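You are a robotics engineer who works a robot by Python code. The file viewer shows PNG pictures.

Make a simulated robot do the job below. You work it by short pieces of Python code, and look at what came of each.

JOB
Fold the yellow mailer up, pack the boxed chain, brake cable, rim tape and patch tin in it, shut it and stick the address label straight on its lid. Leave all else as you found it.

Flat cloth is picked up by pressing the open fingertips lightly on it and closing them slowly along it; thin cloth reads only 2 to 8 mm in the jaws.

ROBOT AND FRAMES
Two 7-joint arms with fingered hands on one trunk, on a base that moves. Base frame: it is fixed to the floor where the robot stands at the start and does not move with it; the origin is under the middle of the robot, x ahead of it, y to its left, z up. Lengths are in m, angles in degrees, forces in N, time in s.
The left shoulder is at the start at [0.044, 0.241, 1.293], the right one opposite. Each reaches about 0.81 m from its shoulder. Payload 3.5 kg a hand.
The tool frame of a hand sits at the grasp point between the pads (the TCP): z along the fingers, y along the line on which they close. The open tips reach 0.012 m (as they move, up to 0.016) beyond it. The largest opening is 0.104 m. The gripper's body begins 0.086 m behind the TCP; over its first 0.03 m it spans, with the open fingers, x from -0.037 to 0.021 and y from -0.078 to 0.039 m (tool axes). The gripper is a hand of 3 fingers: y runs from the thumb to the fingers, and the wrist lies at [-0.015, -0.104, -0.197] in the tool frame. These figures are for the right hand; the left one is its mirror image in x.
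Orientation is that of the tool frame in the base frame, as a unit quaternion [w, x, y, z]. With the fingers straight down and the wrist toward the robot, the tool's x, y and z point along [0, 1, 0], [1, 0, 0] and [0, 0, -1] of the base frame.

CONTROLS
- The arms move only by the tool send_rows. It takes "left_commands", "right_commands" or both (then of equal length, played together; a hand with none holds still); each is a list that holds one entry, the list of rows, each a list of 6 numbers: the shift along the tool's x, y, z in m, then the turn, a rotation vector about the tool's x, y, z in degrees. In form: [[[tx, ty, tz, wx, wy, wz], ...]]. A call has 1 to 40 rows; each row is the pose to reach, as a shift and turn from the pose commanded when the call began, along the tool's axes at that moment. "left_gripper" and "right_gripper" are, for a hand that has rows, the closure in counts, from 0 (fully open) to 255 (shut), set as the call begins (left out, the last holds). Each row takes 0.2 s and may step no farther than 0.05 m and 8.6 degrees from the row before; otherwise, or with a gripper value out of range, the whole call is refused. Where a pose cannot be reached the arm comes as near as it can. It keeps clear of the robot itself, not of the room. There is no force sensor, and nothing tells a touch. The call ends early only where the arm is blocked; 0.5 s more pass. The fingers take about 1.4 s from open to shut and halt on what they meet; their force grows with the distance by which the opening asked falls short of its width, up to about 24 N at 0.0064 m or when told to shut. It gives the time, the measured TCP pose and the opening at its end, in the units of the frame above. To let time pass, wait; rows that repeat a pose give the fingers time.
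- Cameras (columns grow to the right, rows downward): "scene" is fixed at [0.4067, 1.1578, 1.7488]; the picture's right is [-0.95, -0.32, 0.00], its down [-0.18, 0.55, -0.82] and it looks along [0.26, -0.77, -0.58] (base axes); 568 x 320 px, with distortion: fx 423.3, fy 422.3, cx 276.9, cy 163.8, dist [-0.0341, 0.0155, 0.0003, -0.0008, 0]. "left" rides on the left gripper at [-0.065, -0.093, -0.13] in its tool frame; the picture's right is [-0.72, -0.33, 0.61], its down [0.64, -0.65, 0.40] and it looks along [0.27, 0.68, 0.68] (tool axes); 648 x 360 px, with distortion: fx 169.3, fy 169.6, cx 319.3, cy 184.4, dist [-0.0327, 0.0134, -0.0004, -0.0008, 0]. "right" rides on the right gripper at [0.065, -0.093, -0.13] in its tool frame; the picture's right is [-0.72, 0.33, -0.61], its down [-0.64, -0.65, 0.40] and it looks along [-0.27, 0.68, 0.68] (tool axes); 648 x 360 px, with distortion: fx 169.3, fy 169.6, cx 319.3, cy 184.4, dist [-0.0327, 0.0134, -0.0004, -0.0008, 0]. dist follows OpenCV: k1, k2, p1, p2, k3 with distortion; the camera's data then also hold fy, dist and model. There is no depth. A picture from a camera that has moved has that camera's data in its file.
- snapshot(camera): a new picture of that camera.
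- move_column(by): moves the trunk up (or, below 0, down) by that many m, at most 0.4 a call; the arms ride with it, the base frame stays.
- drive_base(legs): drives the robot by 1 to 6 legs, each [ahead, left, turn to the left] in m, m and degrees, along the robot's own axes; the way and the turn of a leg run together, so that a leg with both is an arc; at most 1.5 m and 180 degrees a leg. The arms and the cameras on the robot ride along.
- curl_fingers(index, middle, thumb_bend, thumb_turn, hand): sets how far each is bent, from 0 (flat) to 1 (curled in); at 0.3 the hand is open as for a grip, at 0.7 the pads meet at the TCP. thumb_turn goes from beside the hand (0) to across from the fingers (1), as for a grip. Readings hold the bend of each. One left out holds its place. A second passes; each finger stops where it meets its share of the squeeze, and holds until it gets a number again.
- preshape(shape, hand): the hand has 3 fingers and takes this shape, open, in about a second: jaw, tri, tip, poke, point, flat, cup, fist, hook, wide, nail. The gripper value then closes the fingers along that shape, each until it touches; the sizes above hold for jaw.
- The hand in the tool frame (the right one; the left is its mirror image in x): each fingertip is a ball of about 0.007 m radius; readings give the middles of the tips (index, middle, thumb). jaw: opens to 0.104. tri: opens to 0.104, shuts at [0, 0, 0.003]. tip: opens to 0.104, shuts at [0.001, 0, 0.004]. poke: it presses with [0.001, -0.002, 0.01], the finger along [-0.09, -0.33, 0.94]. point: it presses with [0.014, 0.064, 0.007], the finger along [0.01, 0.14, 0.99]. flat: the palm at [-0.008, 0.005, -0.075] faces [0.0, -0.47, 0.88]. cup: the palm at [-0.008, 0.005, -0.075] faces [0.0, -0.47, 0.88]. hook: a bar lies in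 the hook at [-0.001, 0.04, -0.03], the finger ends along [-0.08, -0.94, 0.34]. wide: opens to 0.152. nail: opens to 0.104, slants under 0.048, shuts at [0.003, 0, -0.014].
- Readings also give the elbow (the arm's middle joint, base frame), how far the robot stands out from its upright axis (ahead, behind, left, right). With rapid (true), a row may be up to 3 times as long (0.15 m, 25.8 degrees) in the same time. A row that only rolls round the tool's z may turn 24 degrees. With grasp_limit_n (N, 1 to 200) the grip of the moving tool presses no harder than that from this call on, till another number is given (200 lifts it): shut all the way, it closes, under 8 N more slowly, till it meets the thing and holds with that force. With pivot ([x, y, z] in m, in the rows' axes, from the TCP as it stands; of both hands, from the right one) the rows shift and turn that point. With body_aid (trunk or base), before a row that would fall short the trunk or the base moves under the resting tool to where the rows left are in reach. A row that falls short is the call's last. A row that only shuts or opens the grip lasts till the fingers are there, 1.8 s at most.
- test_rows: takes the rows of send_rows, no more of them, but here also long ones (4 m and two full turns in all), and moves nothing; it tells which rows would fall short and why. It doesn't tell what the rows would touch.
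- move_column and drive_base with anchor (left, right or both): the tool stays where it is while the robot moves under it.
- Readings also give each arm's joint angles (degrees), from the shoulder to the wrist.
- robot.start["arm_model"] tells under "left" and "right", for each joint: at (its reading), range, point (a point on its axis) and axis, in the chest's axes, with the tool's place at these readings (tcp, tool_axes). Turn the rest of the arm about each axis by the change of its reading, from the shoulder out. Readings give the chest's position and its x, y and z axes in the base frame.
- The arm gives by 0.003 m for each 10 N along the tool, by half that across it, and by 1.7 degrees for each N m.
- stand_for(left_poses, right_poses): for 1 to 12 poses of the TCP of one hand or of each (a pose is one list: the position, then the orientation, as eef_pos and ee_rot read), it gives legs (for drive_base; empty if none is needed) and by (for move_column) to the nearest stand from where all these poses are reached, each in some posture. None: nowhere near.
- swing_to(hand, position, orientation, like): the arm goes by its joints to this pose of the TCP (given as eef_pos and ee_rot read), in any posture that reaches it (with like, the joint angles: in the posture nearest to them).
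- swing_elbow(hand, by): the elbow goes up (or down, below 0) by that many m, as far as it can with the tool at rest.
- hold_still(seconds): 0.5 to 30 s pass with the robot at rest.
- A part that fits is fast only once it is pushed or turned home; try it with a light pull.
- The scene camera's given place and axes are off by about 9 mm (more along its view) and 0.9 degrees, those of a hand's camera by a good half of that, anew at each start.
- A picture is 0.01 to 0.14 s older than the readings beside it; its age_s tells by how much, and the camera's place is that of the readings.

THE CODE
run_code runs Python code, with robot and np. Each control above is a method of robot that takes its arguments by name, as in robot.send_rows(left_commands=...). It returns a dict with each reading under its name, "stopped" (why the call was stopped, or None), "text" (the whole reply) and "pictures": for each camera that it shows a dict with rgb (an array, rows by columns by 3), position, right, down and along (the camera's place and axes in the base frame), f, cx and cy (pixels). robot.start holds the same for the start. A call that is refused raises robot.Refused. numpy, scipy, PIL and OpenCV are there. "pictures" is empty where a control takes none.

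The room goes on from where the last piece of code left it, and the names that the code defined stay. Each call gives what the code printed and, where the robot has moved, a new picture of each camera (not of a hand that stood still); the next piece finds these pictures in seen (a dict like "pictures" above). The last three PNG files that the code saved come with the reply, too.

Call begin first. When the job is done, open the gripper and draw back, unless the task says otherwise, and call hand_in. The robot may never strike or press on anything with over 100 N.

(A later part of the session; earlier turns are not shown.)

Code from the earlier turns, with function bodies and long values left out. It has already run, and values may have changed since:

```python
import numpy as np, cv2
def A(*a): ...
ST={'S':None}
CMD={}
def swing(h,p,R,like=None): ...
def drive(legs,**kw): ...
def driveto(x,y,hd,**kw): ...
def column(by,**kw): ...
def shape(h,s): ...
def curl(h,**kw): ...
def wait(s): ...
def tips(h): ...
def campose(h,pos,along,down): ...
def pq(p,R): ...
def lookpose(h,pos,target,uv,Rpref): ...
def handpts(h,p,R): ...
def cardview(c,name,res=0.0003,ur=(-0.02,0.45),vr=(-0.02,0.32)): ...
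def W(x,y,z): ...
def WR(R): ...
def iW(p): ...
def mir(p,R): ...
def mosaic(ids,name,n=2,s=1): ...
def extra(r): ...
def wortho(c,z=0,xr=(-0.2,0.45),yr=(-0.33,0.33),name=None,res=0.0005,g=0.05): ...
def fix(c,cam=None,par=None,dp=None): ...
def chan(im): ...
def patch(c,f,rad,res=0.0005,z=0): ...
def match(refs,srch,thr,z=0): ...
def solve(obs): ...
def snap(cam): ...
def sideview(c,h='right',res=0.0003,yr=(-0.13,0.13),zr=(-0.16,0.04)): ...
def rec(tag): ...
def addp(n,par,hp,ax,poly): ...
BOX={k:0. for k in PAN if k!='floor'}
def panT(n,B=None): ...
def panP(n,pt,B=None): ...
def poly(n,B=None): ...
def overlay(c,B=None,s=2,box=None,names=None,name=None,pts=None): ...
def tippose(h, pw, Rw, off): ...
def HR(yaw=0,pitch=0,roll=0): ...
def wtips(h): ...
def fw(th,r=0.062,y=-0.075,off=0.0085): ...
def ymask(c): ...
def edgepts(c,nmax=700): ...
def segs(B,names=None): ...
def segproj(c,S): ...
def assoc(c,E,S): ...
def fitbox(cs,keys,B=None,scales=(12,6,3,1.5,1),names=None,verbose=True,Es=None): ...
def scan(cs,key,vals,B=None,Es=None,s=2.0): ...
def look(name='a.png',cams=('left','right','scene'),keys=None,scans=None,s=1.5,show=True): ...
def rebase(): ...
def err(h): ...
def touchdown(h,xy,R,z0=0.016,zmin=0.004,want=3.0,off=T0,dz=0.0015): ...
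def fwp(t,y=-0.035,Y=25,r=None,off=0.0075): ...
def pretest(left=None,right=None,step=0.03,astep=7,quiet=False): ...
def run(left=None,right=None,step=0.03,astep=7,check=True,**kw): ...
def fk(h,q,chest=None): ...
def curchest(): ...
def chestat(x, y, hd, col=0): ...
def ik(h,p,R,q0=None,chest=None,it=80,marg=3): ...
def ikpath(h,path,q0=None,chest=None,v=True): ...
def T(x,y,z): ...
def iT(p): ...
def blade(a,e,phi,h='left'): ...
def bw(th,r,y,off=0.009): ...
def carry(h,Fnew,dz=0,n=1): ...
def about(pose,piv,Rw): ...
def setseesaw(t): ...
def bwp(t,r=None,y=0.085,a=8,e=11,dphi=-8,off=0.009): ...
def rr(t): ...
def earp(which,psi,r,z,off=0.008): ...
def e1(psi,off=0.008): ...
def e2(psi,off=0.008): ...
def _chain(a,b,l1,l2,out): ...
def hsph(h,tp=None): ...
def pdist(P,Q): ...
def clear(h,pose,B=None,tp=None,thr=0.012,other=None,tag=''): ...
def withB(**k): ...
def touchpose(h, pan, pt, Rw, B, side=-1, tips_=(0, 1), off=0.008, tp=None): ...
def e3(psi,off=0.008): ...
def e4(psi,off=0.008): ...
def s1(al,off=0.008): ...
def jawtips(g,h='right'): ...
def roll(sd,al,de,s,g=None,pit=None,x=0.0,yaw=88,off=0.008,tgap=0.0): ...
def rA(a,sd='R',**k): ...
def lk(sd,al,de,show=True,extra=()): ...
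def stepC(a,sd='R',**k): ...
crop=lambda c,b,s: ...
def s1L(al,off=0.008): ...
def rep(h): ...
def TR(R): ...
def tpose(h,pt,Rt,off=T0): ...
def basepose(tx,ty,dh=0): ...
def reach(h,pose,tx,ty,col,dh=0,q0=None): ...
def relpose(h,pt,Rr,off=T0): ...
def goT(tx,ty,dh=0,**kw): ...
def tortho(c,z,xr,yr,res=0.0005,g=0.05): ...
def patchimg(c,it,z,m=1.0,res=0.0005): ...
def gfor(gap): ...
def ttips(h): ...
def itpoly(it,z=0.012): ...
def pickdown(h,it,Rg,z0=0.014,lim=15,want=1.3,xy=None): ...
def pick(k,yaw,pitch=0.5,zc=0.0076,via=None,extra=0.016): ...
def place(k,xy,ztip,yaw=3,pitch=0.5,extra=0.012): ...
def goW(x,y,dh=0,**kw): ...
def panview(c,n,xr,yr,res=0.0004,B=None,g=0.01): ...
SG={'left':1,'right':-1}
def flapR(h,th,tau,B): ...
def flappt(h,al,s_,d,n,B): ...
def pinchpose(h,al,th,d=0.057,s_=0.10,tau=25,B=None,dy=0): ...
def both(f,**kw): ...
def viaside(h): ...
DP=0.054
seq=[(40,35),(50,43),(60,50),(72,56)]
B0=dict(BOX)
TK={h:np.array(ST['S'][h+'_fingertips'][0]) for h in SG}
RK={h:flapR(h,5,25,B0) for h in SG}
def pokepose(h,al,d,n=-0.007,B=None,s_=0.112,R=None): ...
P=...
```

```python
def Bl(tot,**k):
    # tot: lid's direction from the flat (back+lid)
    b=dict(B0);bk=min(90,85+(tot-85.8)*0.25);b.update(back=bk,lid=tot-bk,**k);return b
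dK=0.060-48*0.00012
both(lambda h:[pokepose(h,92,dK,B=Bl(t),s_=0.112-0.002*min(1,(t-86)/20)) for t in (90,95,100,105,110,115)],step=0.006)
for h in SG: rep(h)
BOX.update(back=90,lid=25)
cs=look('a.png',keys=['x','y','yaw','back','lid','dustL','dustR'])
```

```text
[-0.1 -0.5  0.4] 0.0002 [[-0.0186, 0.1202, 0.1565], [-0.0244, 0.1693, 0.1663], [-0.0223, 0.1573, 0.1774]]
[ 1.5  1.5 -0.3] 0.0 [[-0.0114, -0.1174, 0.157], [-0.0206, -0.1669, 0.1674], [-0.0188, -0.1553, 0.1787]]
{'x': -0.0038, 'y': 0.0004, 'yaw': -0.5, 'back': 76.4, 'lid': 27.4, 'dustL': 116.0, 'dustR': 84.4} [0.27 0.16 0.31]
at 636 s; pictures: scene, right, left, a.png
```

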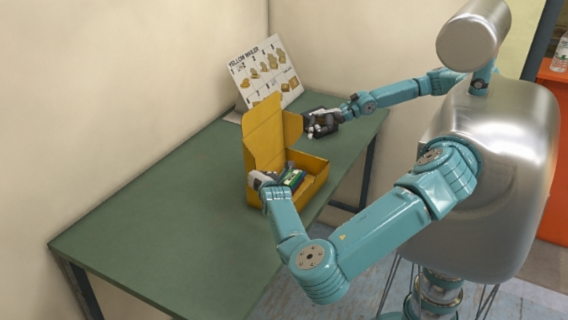

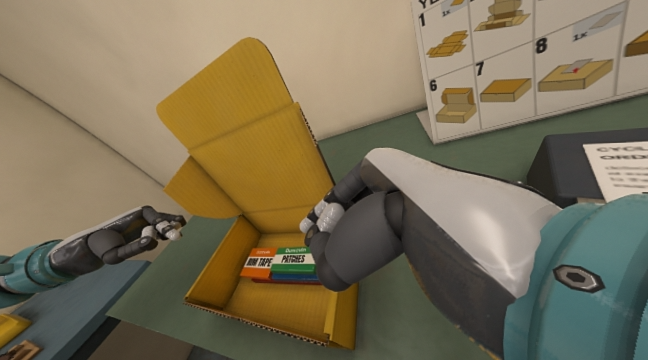

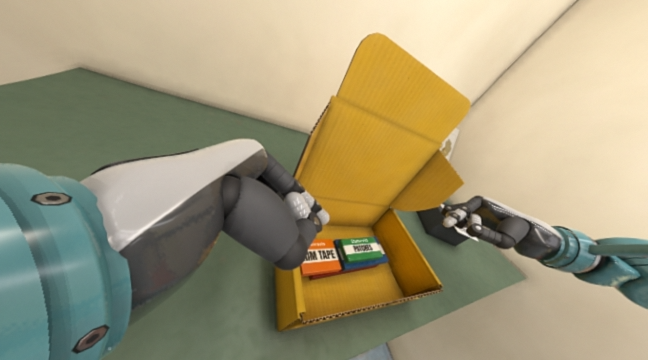

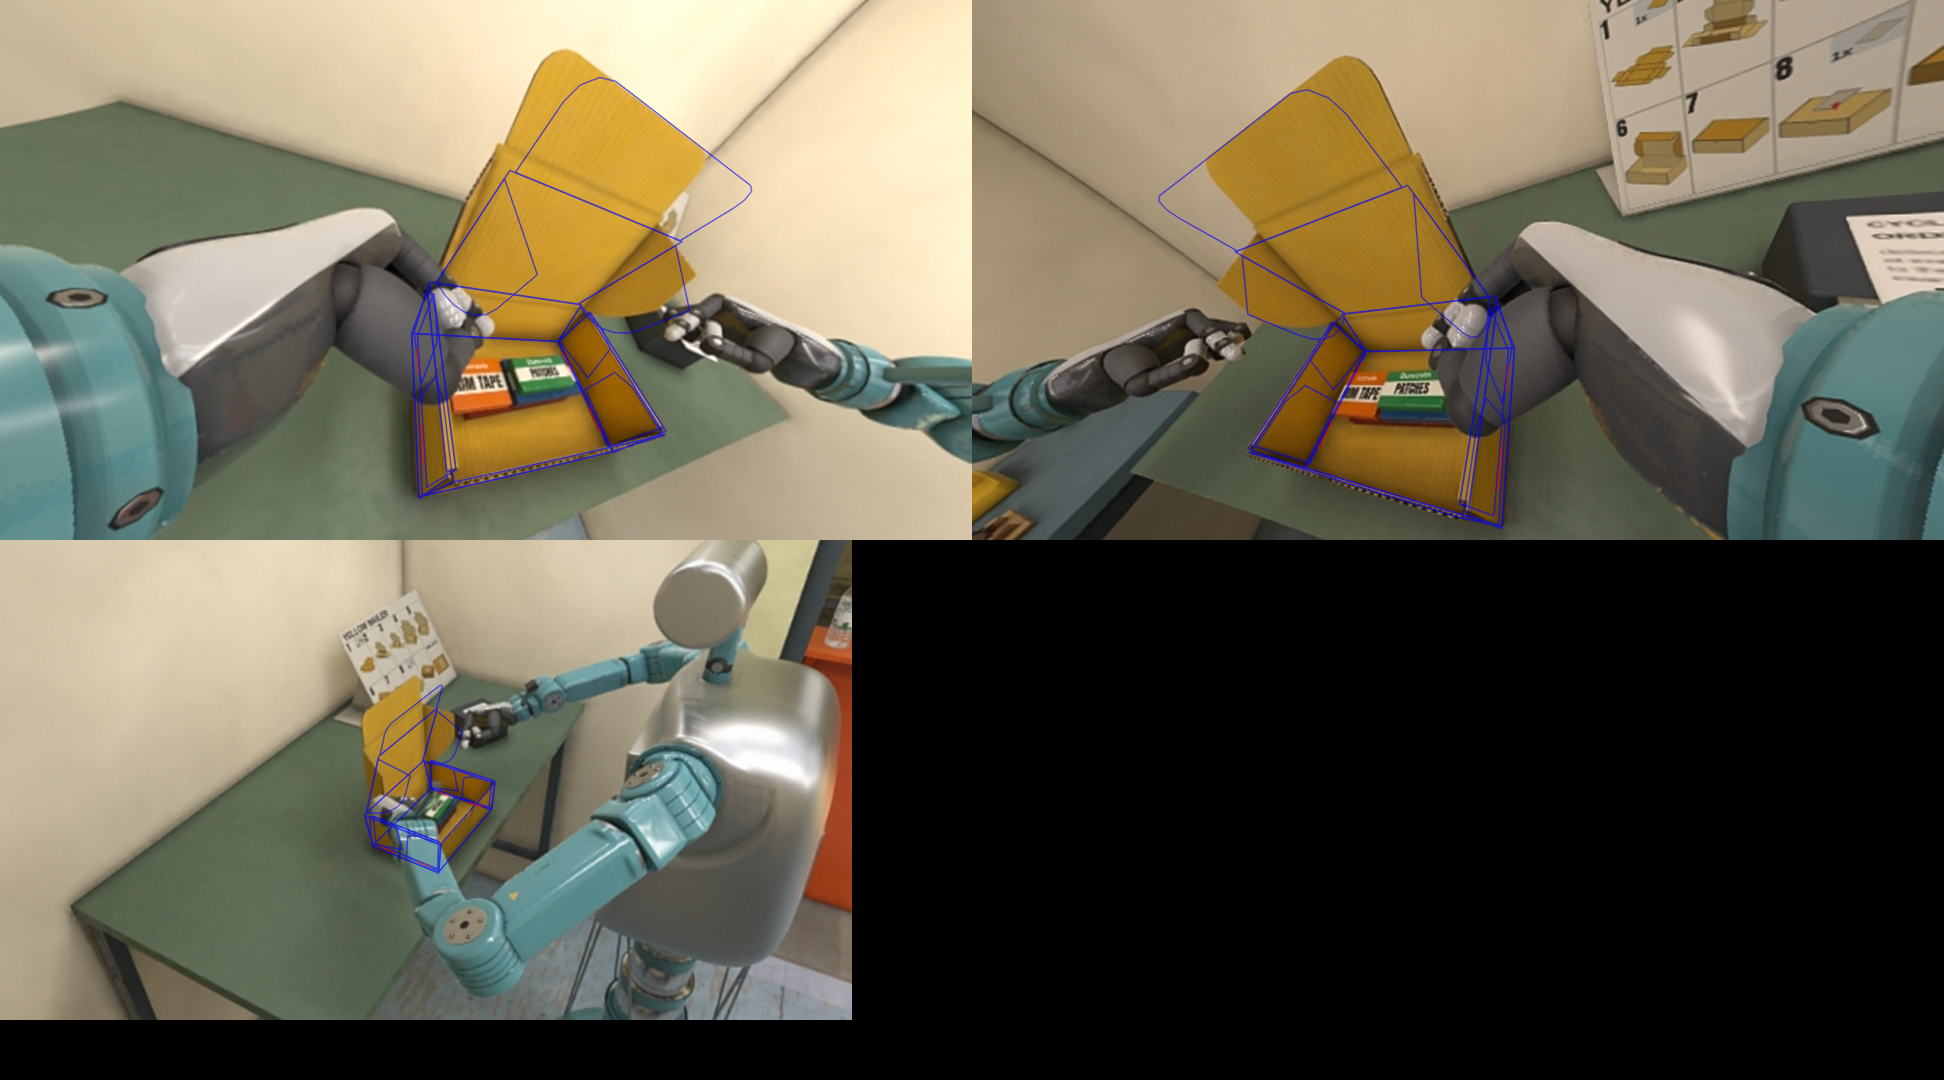

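```python
both(lambda h:(CMD[h][0]+WR(A(0.0,SG[h]*0.10,0.02)),CMD[h][1]))
shape('left','jaw');shape('right','jaw')
run(left=[(None,None)],right=[(None,None)],lg=115,rg=115,hold=3)
BOX.update(back=85,lid=2,dustL=58,dustR=58,yaw=0)
cs=look('a.png',keys=['x','y','yaw','back','lid','dustL','dustR'])
for h in SG: print(h,ST['S'][h+'_fingertips'],ST['S'][h+'_bend'])
B0=dict(BOX)
TJ={h:np.array(ST['S'][h+'_fingertips']) for h in SG}
def cornerpose(h,al,B,th=-28,tau=15,s_=0.112,d=None,n=-0.007,nf=0.0075):
    R=flapR(h,th,tau,B)
    if d is None:
        # thumb depth such that the leading fingertip touches the lid's outer face when the flap is at 92
        Rl,t=panT('lid',B);v=(TJ[h][:2]-TJ[h][2])@R.T@Rl[:,2]
        d=-v.max()-nf
    return flappt(h,al,s_,d,n,B)-R@TJ[h][2],R,d
for th in (-35,-28,-22):
  for tot in (86,135):
    B=Bl(tot,dustL=92,dustR=92);P={h:cornerpose(h,92,B,th) for h in SG}
    Rl,t=panT('lid',B);tp=(P['left'][0]+TJ['left']@P['left'][1].T-t)@Rl
    q,e,pts=ik('left',*P['left'][:2]);print(th,tot,'d',round(P['left'][2],4),tp.round(3).tolist(),q.round(0),'%.3f'%e,iW(pts[3]).round(2),iW(pts[5]).round(2))
    clear('left',P['left'][:2],B)
```

```text
{'x': -0.0038, 'y': 0.0018, 'yaw': -0.2, 'back': 82.7, 'lid': 4.7, 'dustL': 65.7, 'dustR': 63.5} [0.45 0.24 0.53]
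left [[-0.0064, 0.0348, 0.0047], [0.0108, 0.0363, 0.0034], [0.0, -0.0362, 0.003]] [0.48, 0.48, 0.48, 1.0]
right [[0.0057, 0.0346, 0.0038], [-0.0111, 0.0346, 0.0034], [-0.0003, -0.0362, 0.0034]] [0.48, 0.48, 0.48, 1.0]
-35 86 d 0.0488 [[0.277, 0.077, -0.006], [0.261, 0.081, -0.011], [0.272, 0.12, 0.05]] [ 75.  12. -54.  11. 133. -85. -18.] 0.024 [-0.19  0.28  0.32] [0.07 0.32 0.24]
 thT-dustL -2, indT-lid -1, midT-lid 3, ind2-lid 7, th2-dustL 9
-35 135 d 0.0488 [[0.277, 0.077, -0.006], [0.261, 0.081, -0.011], [0.272, 0.12, 0.05]] [ 45.  32. -39.  69. 129. -62. -52.] 0.000 [-0.29  0.39  0.21] [-0.02  0.32  0.19]
 thT-dustL -2, indT-lid -1, midT-lid 3, ind2-lid 7, th2-dustL 9
-28 86 d 0.0536 [[0.277, 0.084, -0.006], [0.261, 0.088, -0.01], [0.272, 0.12, 0.055]] [ 75.  13. -53.  11. 134. -82. -18.] 0.003 [-0.19  0.29  0.31] [0.07 0.33 0.23]
 thT-dustL -2, indT-lid -1, midT-lid 3, ind2-lid 6, th2-dustL 9
-28 135 d 0.0536 [[0.277, 0.084, -0.006], [0.261, 0.088, -0.01], [0.272, 0.12, 0.055]] [ 39.  32. -34.  72. 132. -58. -54.] 0.000 [-0.31  0.39  0.2 ] [-0.04  0.33  0.17]
 thT-dustL -2, indT-lid -1, midT-lid 3, ind2-lid 6, th2-dustL 9
-22 86 d 0.0571 [[0.277, 0.09, -0.006], [0.261, 0.095, -0.01], [0.272, 0.12, 0.058]] [ 65.  25. -52.  42. 133. -65.  -6.] 0.000 [-0.23  0.35  0.28] [0.05 0.33 0.23]
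 thT-dustL -2, indT-lid -1, midT-lid 2, ind2-lid 5, th2-dustL 10, mid2-lid 12
-22 135 d 0.0571 [[0.277, 0.09, -0.006], [0.261, 0.095, -0.01], [0.272, 0.12, 0.058]] [ 33.  31. -29.  75. 133. -55. -55.] 0.000 [-0.33  0.39  0.18] [-0.06  0.33  0.15]
 thT-dustL -2, indT-lid -1, midT-lid 2, ind2-lid 5, th2-dustL 10, mid2-lid 12
at 641 s; pictures: scene, right, left, a.png
```

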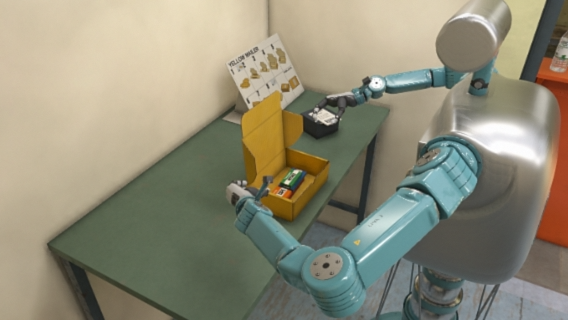

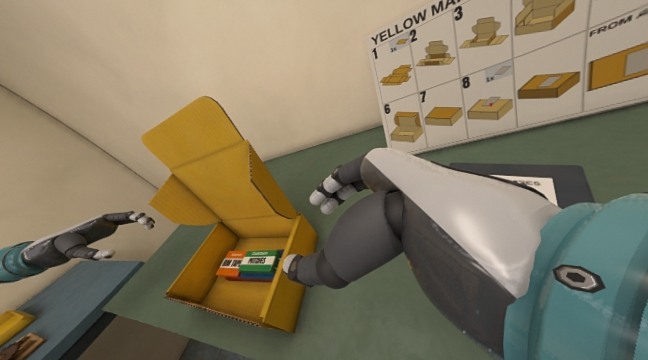

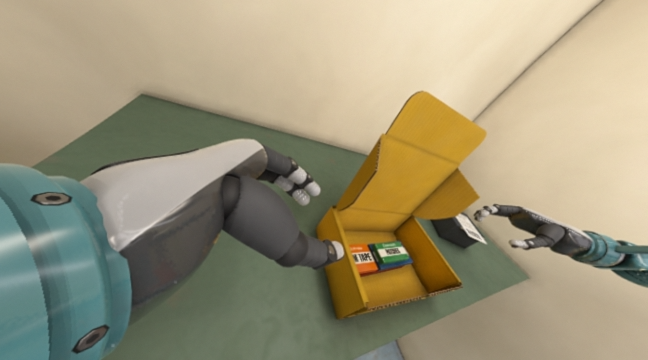

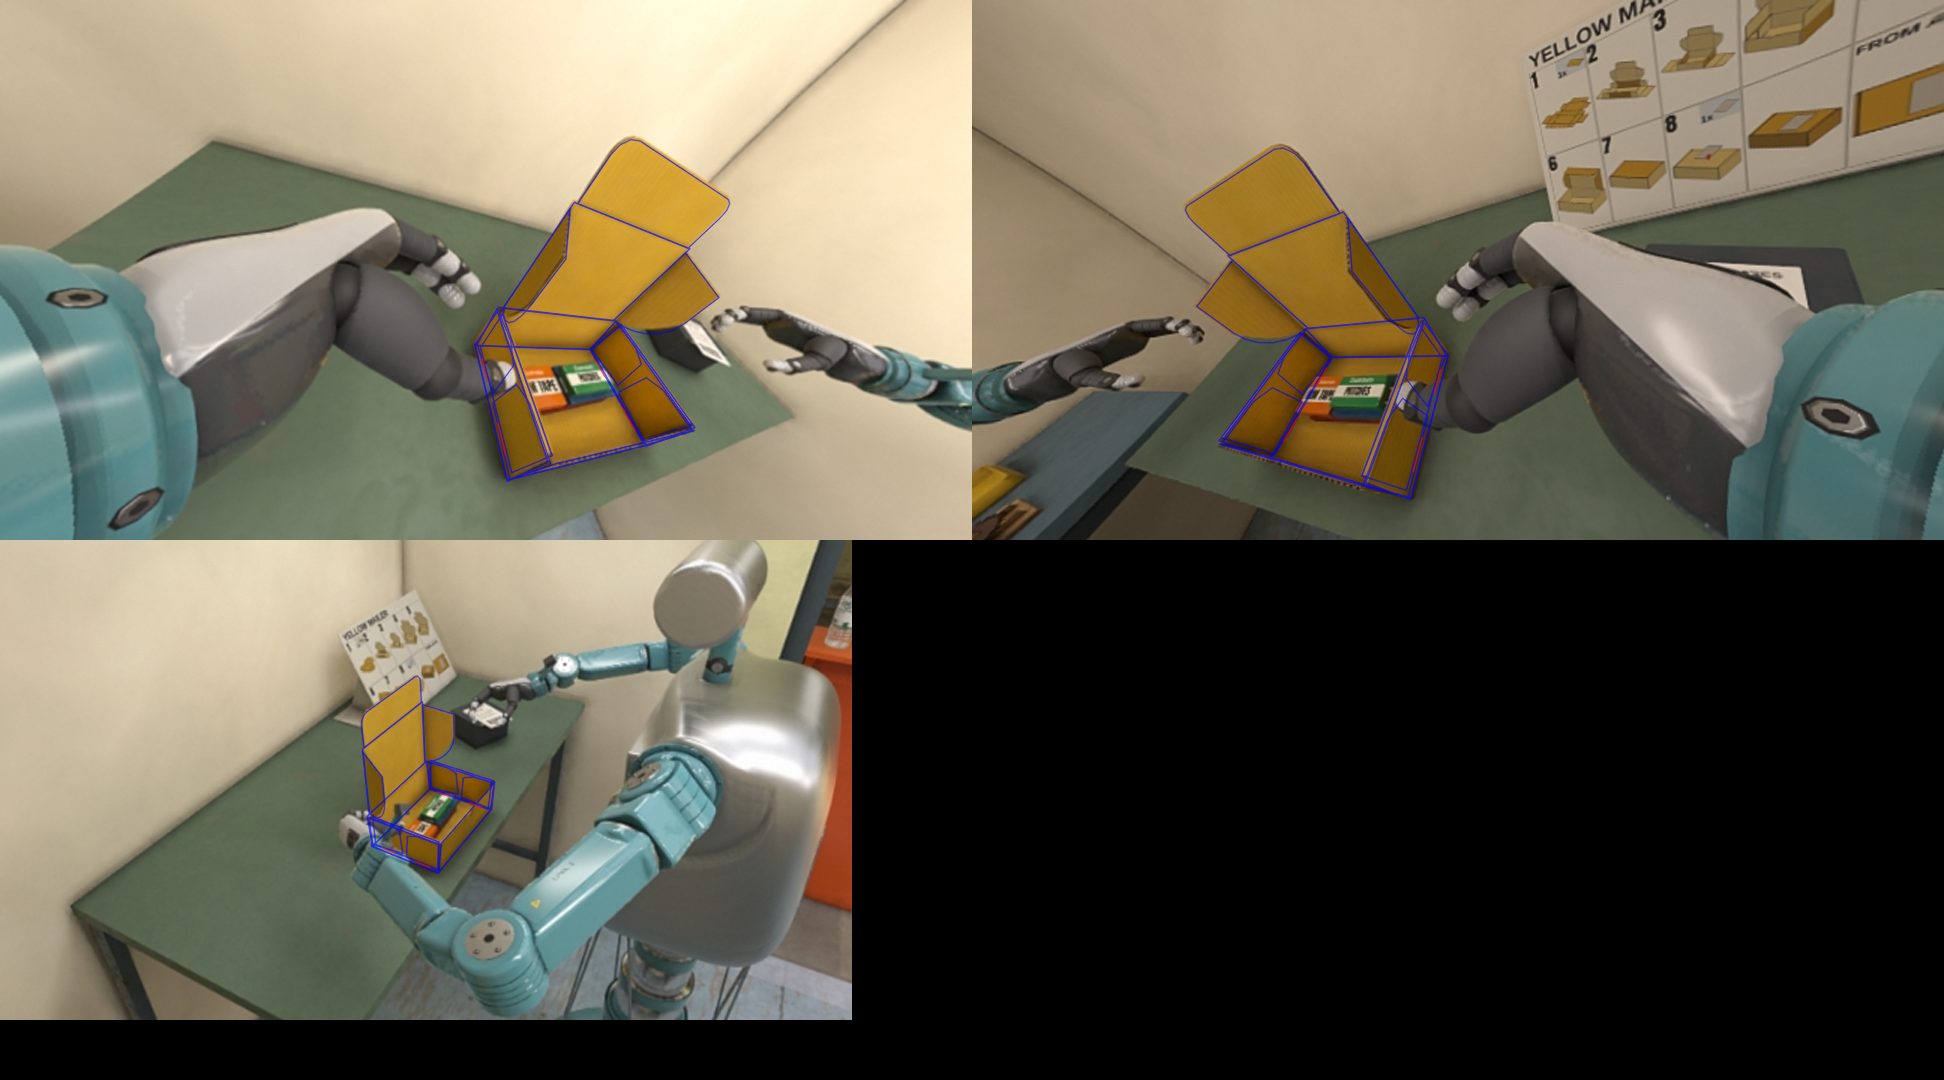

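```python
goW(-0.485,0.001)
cs=look('a.png',keys=['x','y','yaw','back','lid','dustL','dustR'],show=False)
B0=dict(BOX);B0.update(back=85,lid=BOX['back']+BOX['lid']-85-0.7)
TH=-25
d0=cornerpose('left',92,B0,TH)[2];print(d0)
def cp(h,al,B,d,n=-0.007,s_=0.112): return cornerpose(h,al,B,TH,d=d,n=n,s_=s_)[:2]
def pre(h):
    p,R=cp(h,64,B0,d0+0.003,-0.016)
    return [(p+WR(A(-0.01,SG[h]*0.08,0)),R),(p,R)]
for P in pre('left'): clear('left',P)
for a in (64,78,92): clear('left',cp('left',a,B0,d0+(92-a)*0.00012),withB(dustL=a))
both(pre,step=0.02)
for h in SG: rep(h)
both(lambda h:[cp(h,a,B0,d0+(92-a)*0.00012) for a in (64,71,78,85,91)],step=0.006)
for h in SG: rep(h)
BOX.update(dustL=91,dustR=91)
cs=look('a.png',keys=['x','y','yaw','back','lid','dustL','dustR'])
```

```text
base [0.2514, 0.1987, -12.5]
base W [-0.485  0.002] 0.1
{'x': -0.0039, 'y': 0.0012, 'yaw': -0.4, 'back': 84.2, 'lid': 2.5, 'dustL': 63.1, 'dustR': 64.2} [0.47 0.25 0.49]
0.05545383986869335
 
 thT-dustL 7, indT-lid 11, indT-dustL 11
 thT-dustL -1, indT-lid 5, indT-dustL 5, midT-dustL 9, midT-lid 9, th2-dustL 10
 thT-dustL -1, indT-lid 0, midT-lid 4, midT-dustL 7, ind2-lid 7, indT-dustL 8, ind2-dustL 9
 thT-dustL -2, indT-lid -1, midT-lid 3, ind2-lid 6, th2-dustL 9
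[ 0.2  0.2 -2.1] 0.057 [[0.1109, 0.1225, 0.193], [0.1135, 0.127, 0.1765], [0.048, 0.156, 0.1918]]
[0.6 1.2 0.4] 0.0563 [[0.1099, -0.1218, 0.1955], [0.1107, -0.126, 0.1793], [0.0461, -0.1531, 0.1942]]
[ 0.4  0.5 -0.6] 0.0578 [[0.1007, 0.0888, 0.1952], [0.1034, 0.0933, 0.1787], [0.0373, 0.123, 0.1937]]
[ 0.2 -0.2  1.4] 0.0598 [[0.0995, -0.0891, 0.1972], [0.1004, -0.0934, 0.181], [0.0347, -0.1205, 0.1959]]
{'x': -0.003, 'y': 0.0008, 'yaw': -0.1, 'back': 84.9, 'lid': 2.7, 'dustL': 93.9, 'dustR': 99.9} [0.33 0.25 0.36]
at 648 s; pictures: scene, right, left, a.png
```

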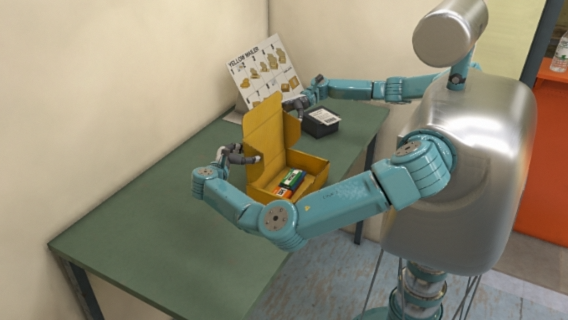

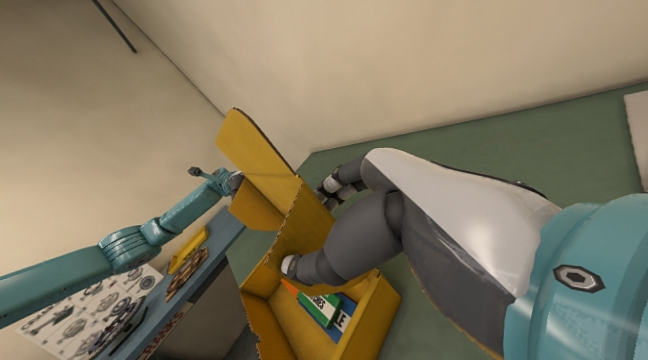

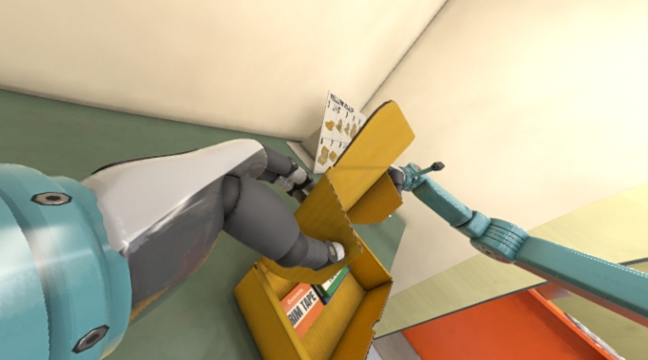

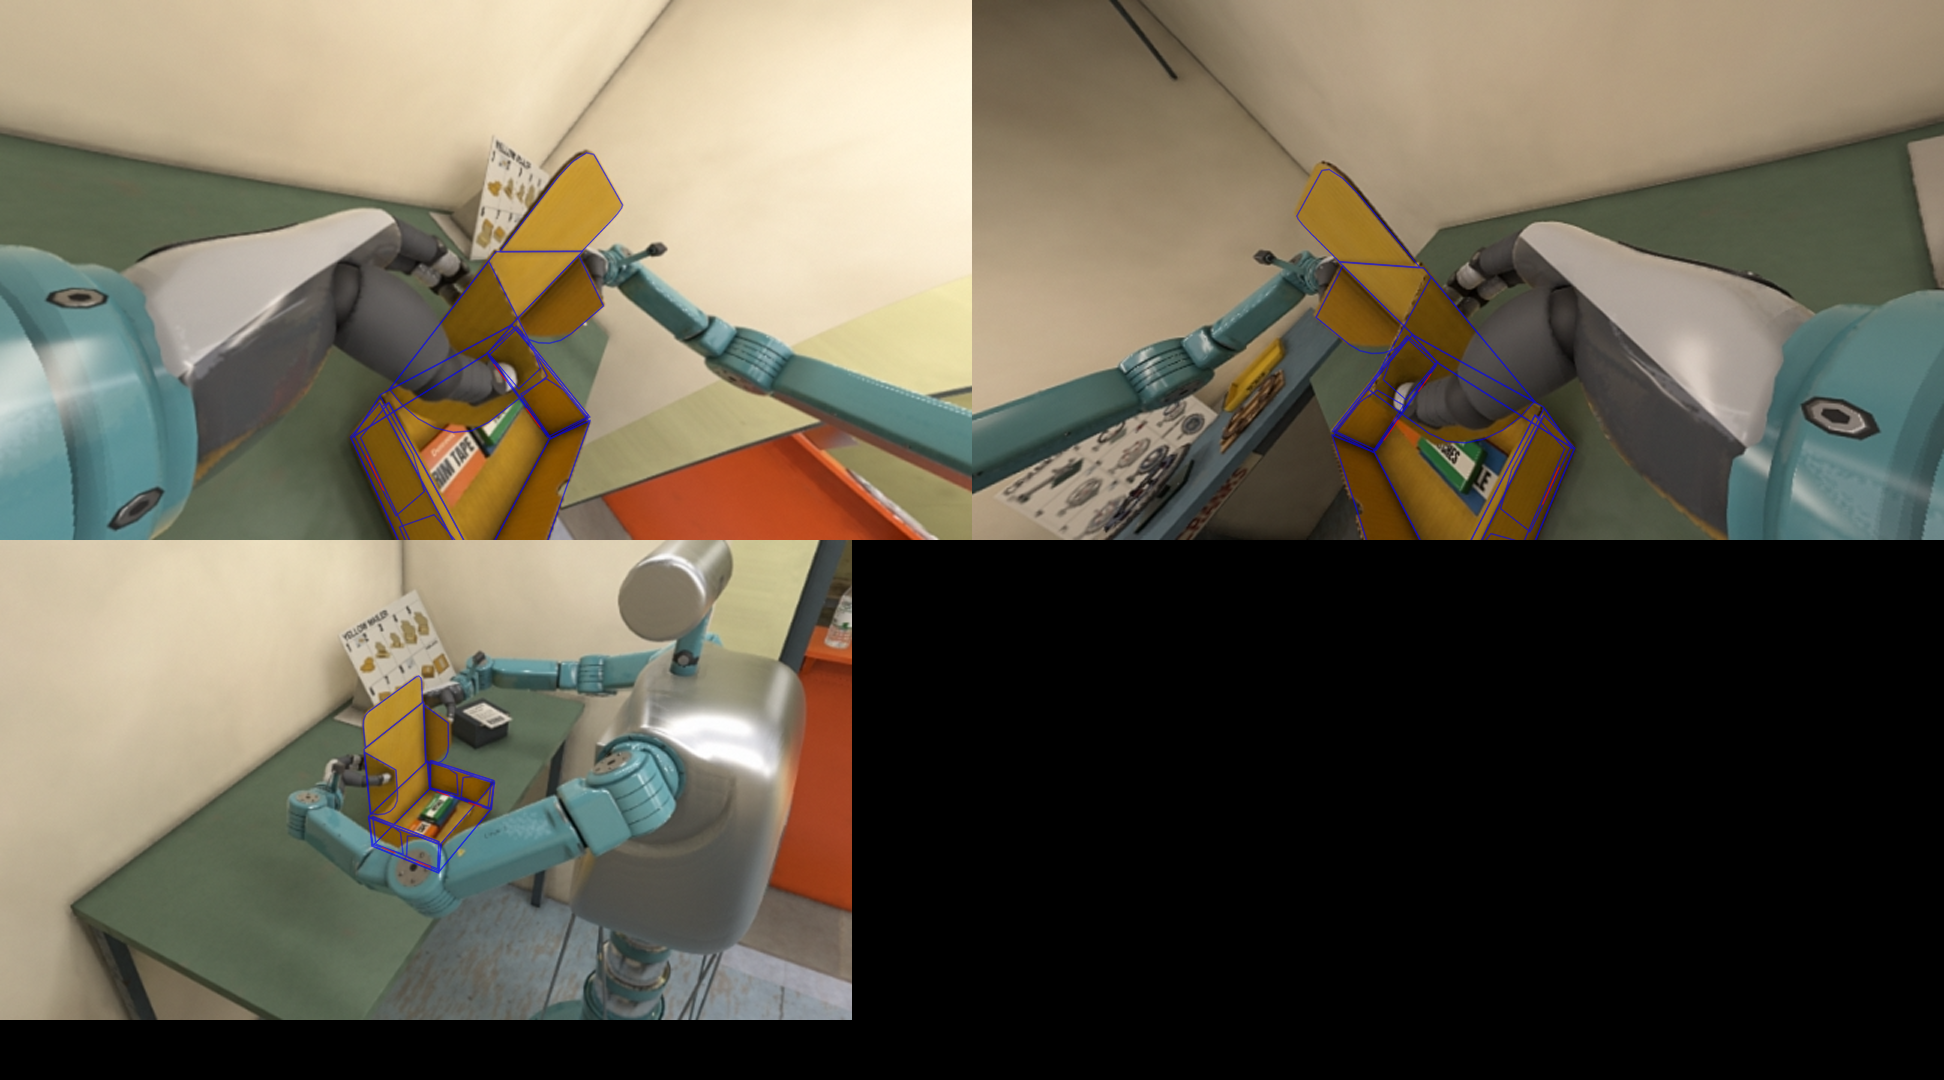

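```python
def Bl(tot,**k):
    b=dict(B0);bk=min(90,85+max(0,tot-86)*0.25);b.update(back=bk,lid=tot-bk,**k);return b
both(lambda h:[cp(h,90.5,Bl(t),d0,s_=0.112-0.0015*min(1,(t-86)/20)) for t in (90,95,100,105,110)],step=0.006,astep=3)
for h in SG: rep(h)
BOX.update(back=88,lid=21)
cs=look('a.png',keys=['x','y','yaw','back','lid','dustL','dustR'],scans={'lid':np.arange(0,40,2.)})
```

```text
[ 0.1  0.8 -0.8] 0.0571 [[0.0454, 0.09, 0.1901], [0.0546, 0.0945, 0.1761], [-0.0107, 0.1228, 0.1622]]
[-0.3 -1.4 -0.9] 0.0474 [[0.041, -0.0921, 0.1889], [0.0468, -0.0965, 0.1739], [-0.0109, -0.1205, 0.1651]]
{'x': -0.0063, 'y': 0.0006, 'yaw': -1.2, 'back': 91.5, 'lid': 18.3, 'dustL': 88.4, 'dustR': 94.5} [0.36 0.26 0.46]
at 651 s; pictures: scene, right, left, a.png
```

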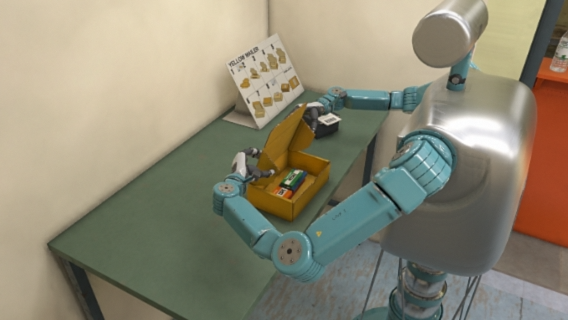

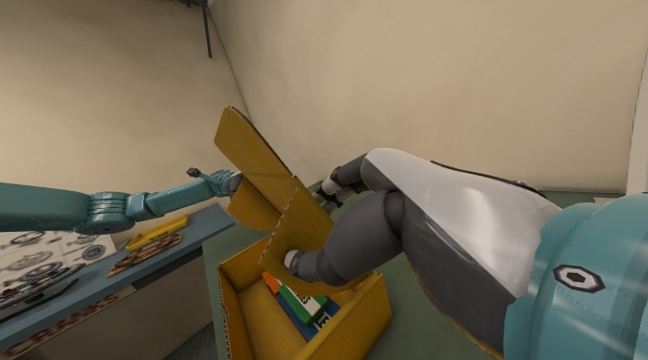

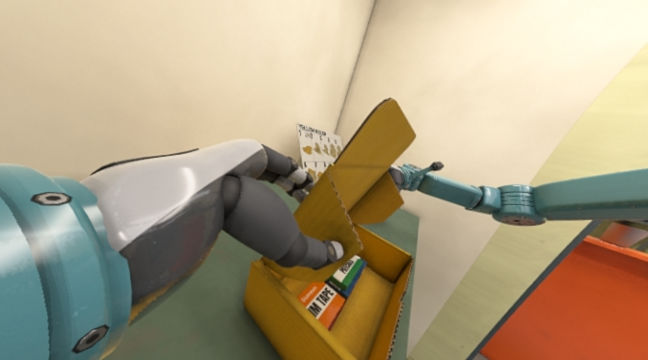

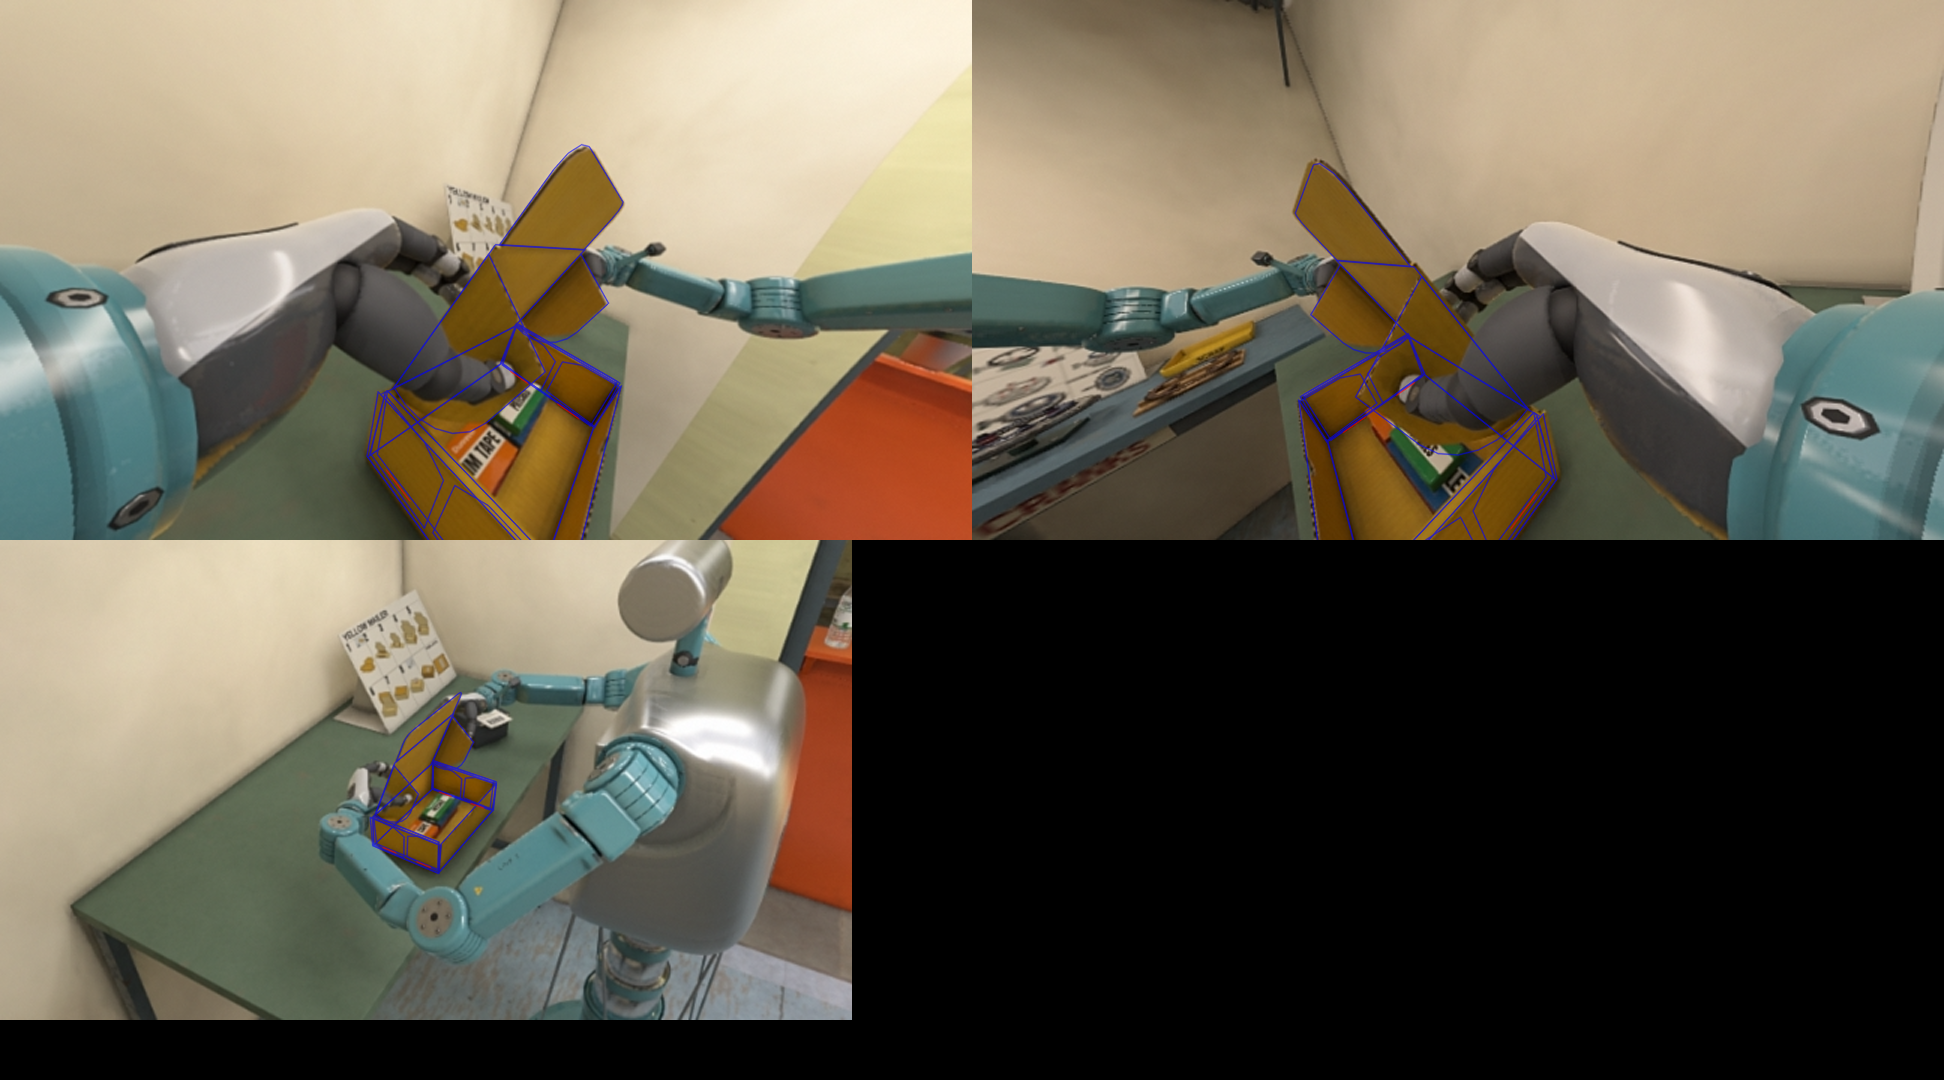

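```python
AL={'left':93,'right':90.5}
B0.update(x=-0.0045,yaw=-0.6)
both(lambda h:[cp(h,AL[h],Bl(t),d0,s_=0.1105) for t in (110,114,118,122)],step=0.006,astep=3)
for h in SG: rep(h)
BOX.update(back=90,lid=32)
cs=look('a.png',keys=['x','y','yaw','back','lid','dustL','dustR'])
mosaic([crop(cs[0],(230,190,430,350),4.5),crop(cs[1],(210,190,410,350),4.5)],'b.png')
```

```text
[-0.3  1.7 -1.1] 0.0575 [[0.0219, 0.0884, 0.1803], [0.0338, 0.0928, 0.1685], [-0.0291, 0.123, 0.1422]]
[1.2 0.3 0.6] 0.0473 [[0.0192, -0.0901, 0.1807], [0.0281, -0.0945, 0.1673], [-0.0264, -0.1187, 0.1466]]
{'x': -0.0063, 'y': 0.0011, 'yaw': -1.3, 'back': 90.9, 'lid': 31.1, 'dustL': 97.6, 'dustR': 92.9} [0.35 0.3  0.47]
at 652 s; pictures: scene, right, left, a.png, b.png
```

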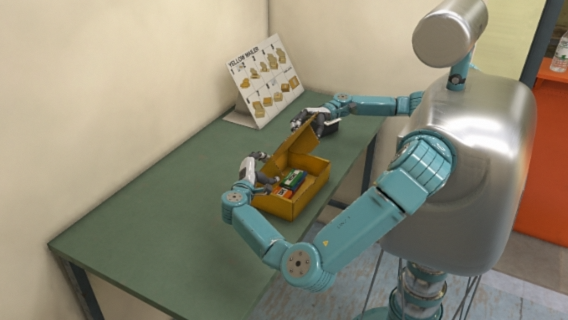

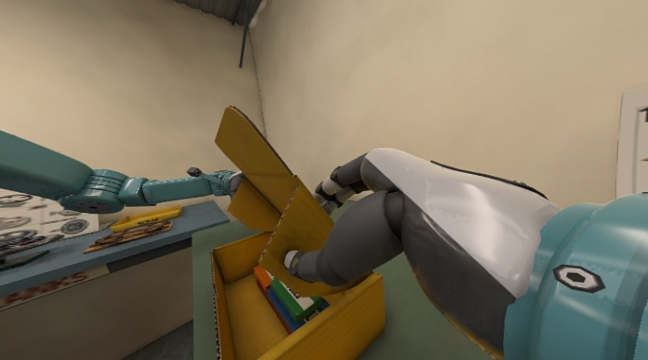

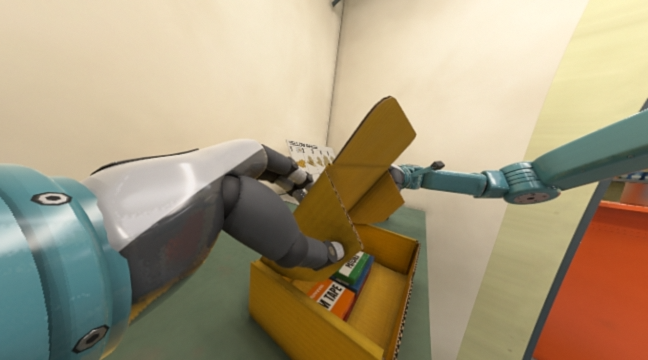

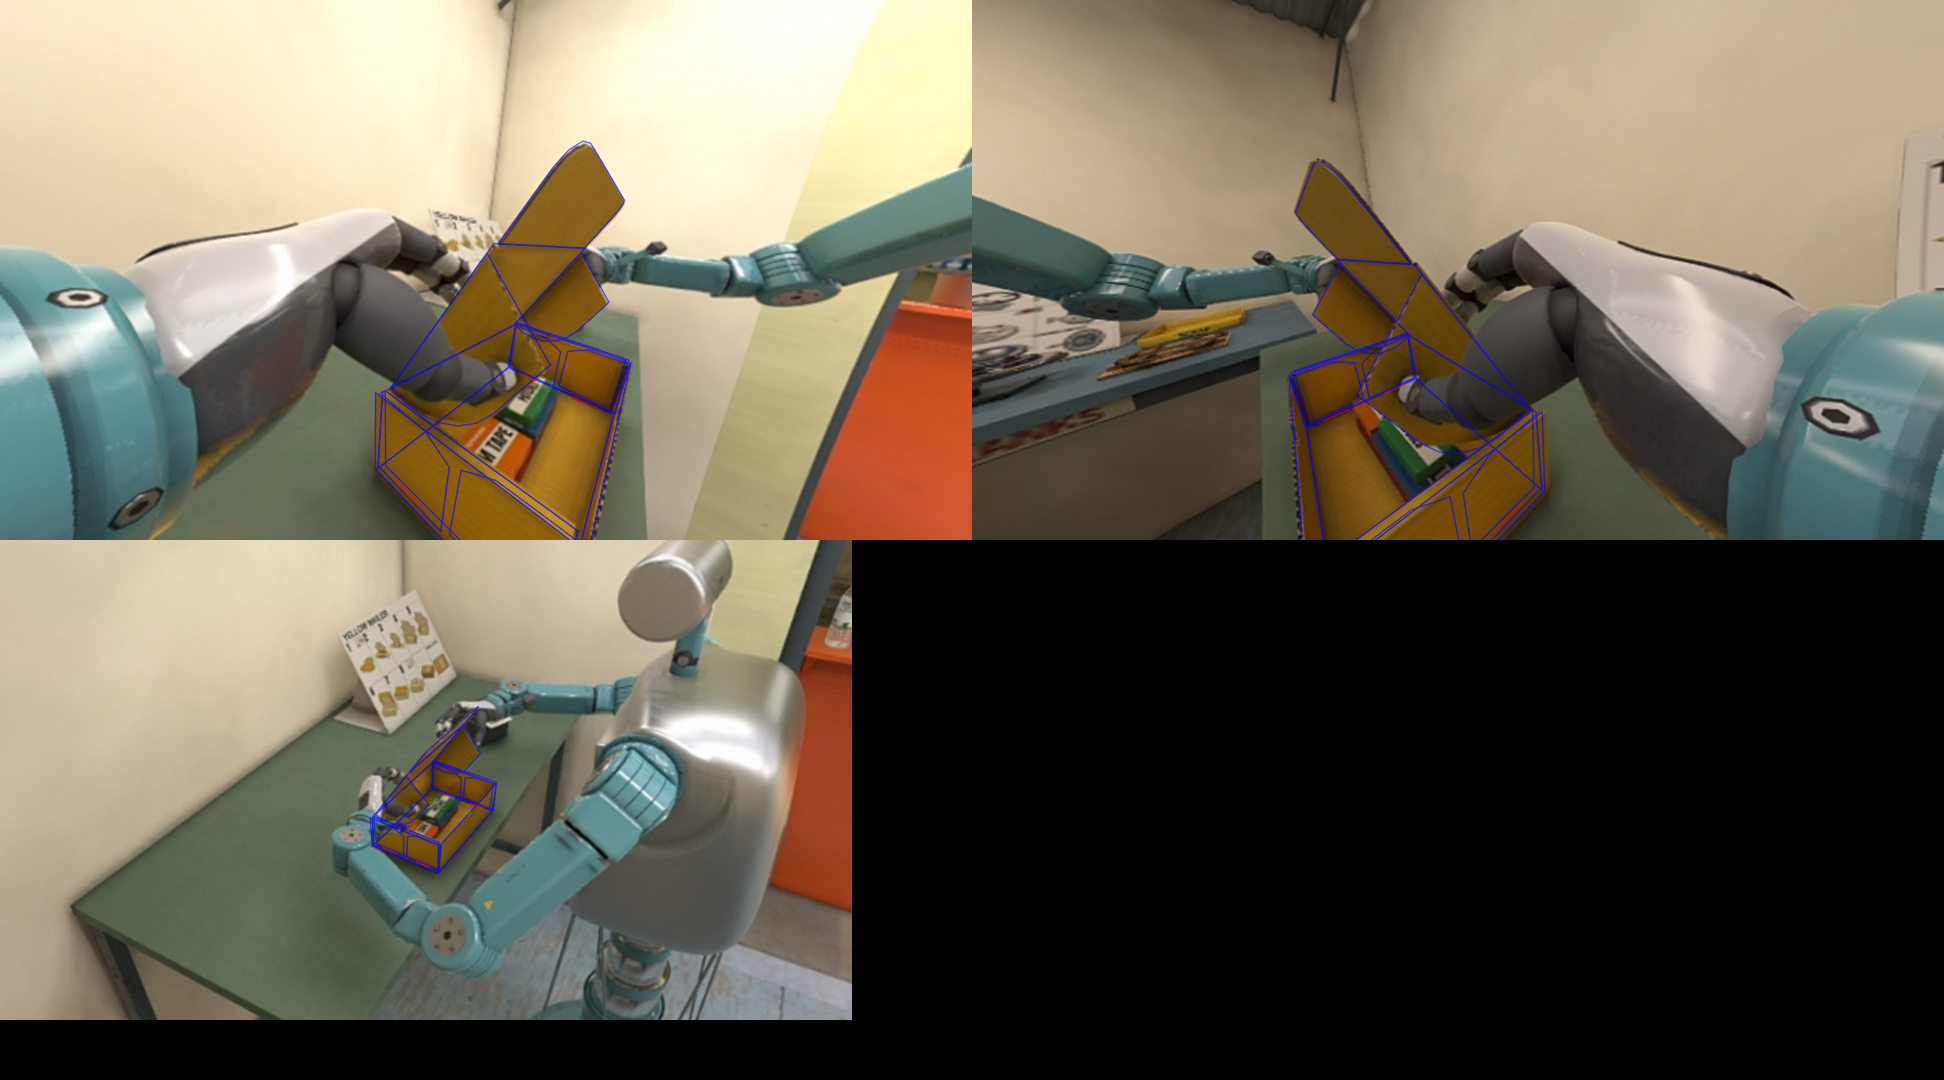

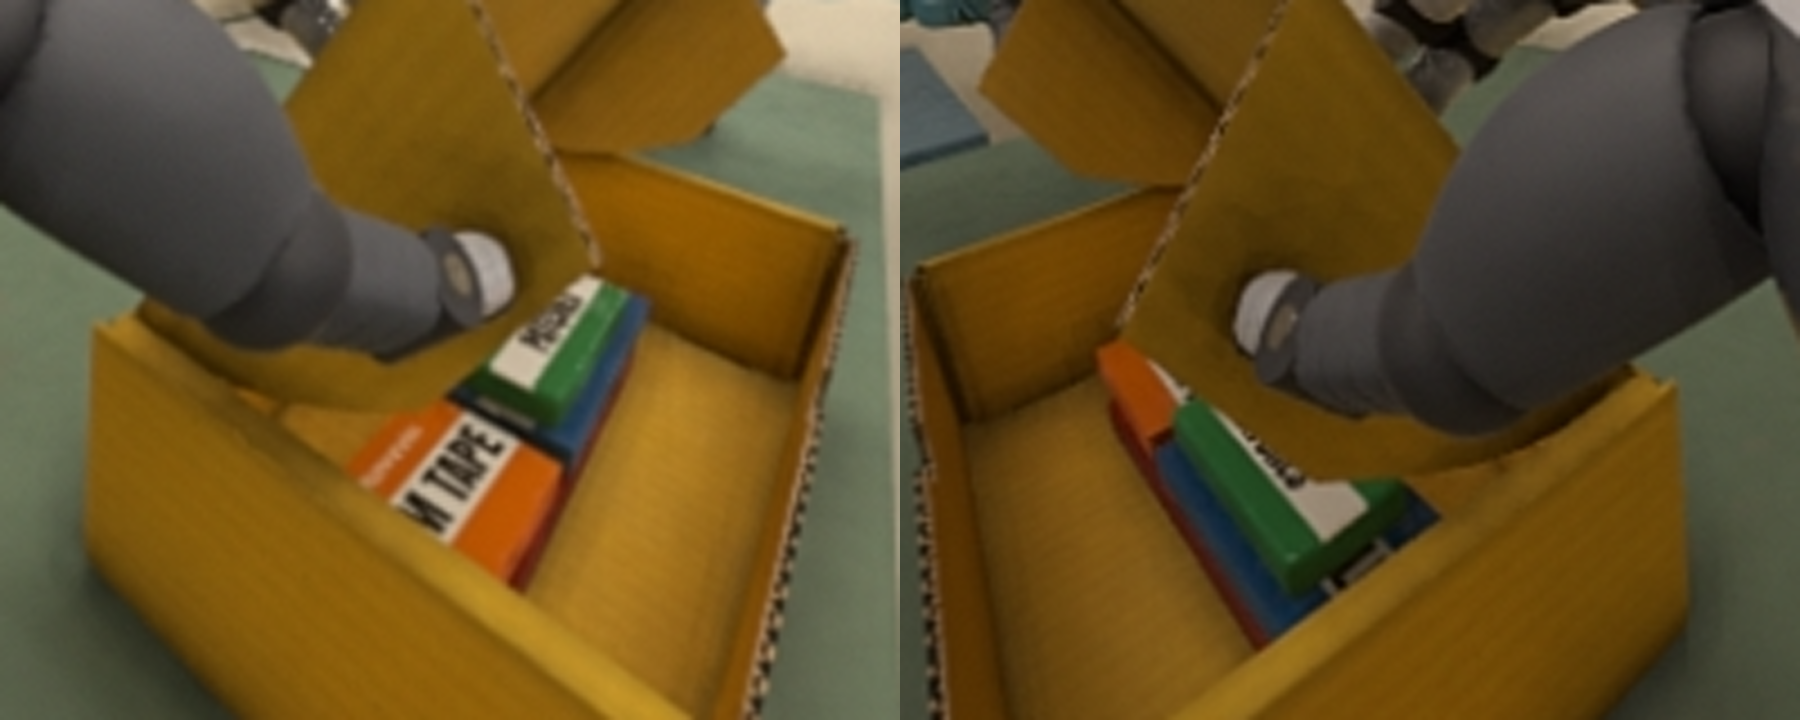

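```python
def holderclear(h,pose,tp=None):
    nm,P,r=hsph(h,tp);P=iT(pose[0]+P@pose[1].T);lo=A(0.08,-0.5,0);hi=A(0.30,-0.31,0.09)
    d=np.linalg.norm(np.maximum(0,np.maximum(lo-P,P-hi)),axis=1)-r;i=d.argmin();return nm[i],round(d[i],3)
for t in (130,136,142):
    P=cp('right',90.5,Bl(t),d0,s_=0.1105);print(t,holderclear('right',P));clear('right',P,Bl(t,dustL=92,dustR=92),thr=0.02)
    q,e,pts=ik('right',*P);print(q.round(0),e,iT(pts[3]).round(2),iT(pts[5]).round(2))
AL={'left':92,'right':90.5}
B0.update(x=-0.0055,yaw=-1.0)
both(lambda h:[cp(h,AL[h],Bl(t),d0,s_=0.1105) for t in (126,130,134,138,141)],step=0.006,astep=3)
for h in SG: rep(h)
BOX.update(back=90,lid=50)
cs=look('a.png',keys=['x','y','yaw','back','lid','dustL','dustR'])
mosaic([crop(cs[0],(230,190,430,350),4.5),crop(cs[1],(210,190,410,350),4.5)],'b.png')
```

```text
130 ('wrist', np.float64(0.035))
 indT-lid -4, midT-lid -4, thT-dustR -1, ind2-lid 4, mid2-lid 7, th2-dustR 10, mid2-dustR 11
[ 30.  41. -35.  88. 137. -48. -48.] 0.0001589219246256555 [-0.19 -0.4   0.2 ] [ 0.07 -0.31  0.17]
136 ('wrist', np.float64(0.024))
 indT-lid -4, midT-lid -4, thT-dustR -1, ind2-lid 4, mid2-lid 7, th2-dustR 10, mid2-dustR 11
[ 27.  40. -33.  88. 137. -49. -57.] 5.921831485050357e-05 [-0.2  -0.39  0.19] [ 0.06 -0.31  0.16]
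142 ('wrist', np.float64(0.013))
 indT-lid -4, midT-lid -4, thT-dustR -1, ind2-lid 4, mid2-lid 7, th2-dustR 10, mid2-dustR 11
[ 24.  38. -30.  88. 137. -51. -65.] 2.365379247538567e-05 [-0.21 -0.39  0.18] [ 0.06 -0.31  0.14]
[-0.2  0.9 -0.1] 0.0576 [[-0.0085, 0.0891, 0.1578], [0.0066, 0.0934, 0.1505], [-0.0428, 0.123, 0.1061]]
[ 0.6 -1.1  1.4] 0.0476 [[-0.0125, -0.0912, 0.1571], [0.0001, -0.0959, 0.1473], [-0.0451, -0.1195, 0.1102]]
{'x': -0.0064, 'y': 0.0016, 'yaw': -1.4, 'back': 90.7, 'lid': 50.8, 'dustL': 88.9, 'dustR': 90.1} [0.43 0.28 0.4 ]
at 655 s; pictures: scene, right, left, a.png, b.png
```

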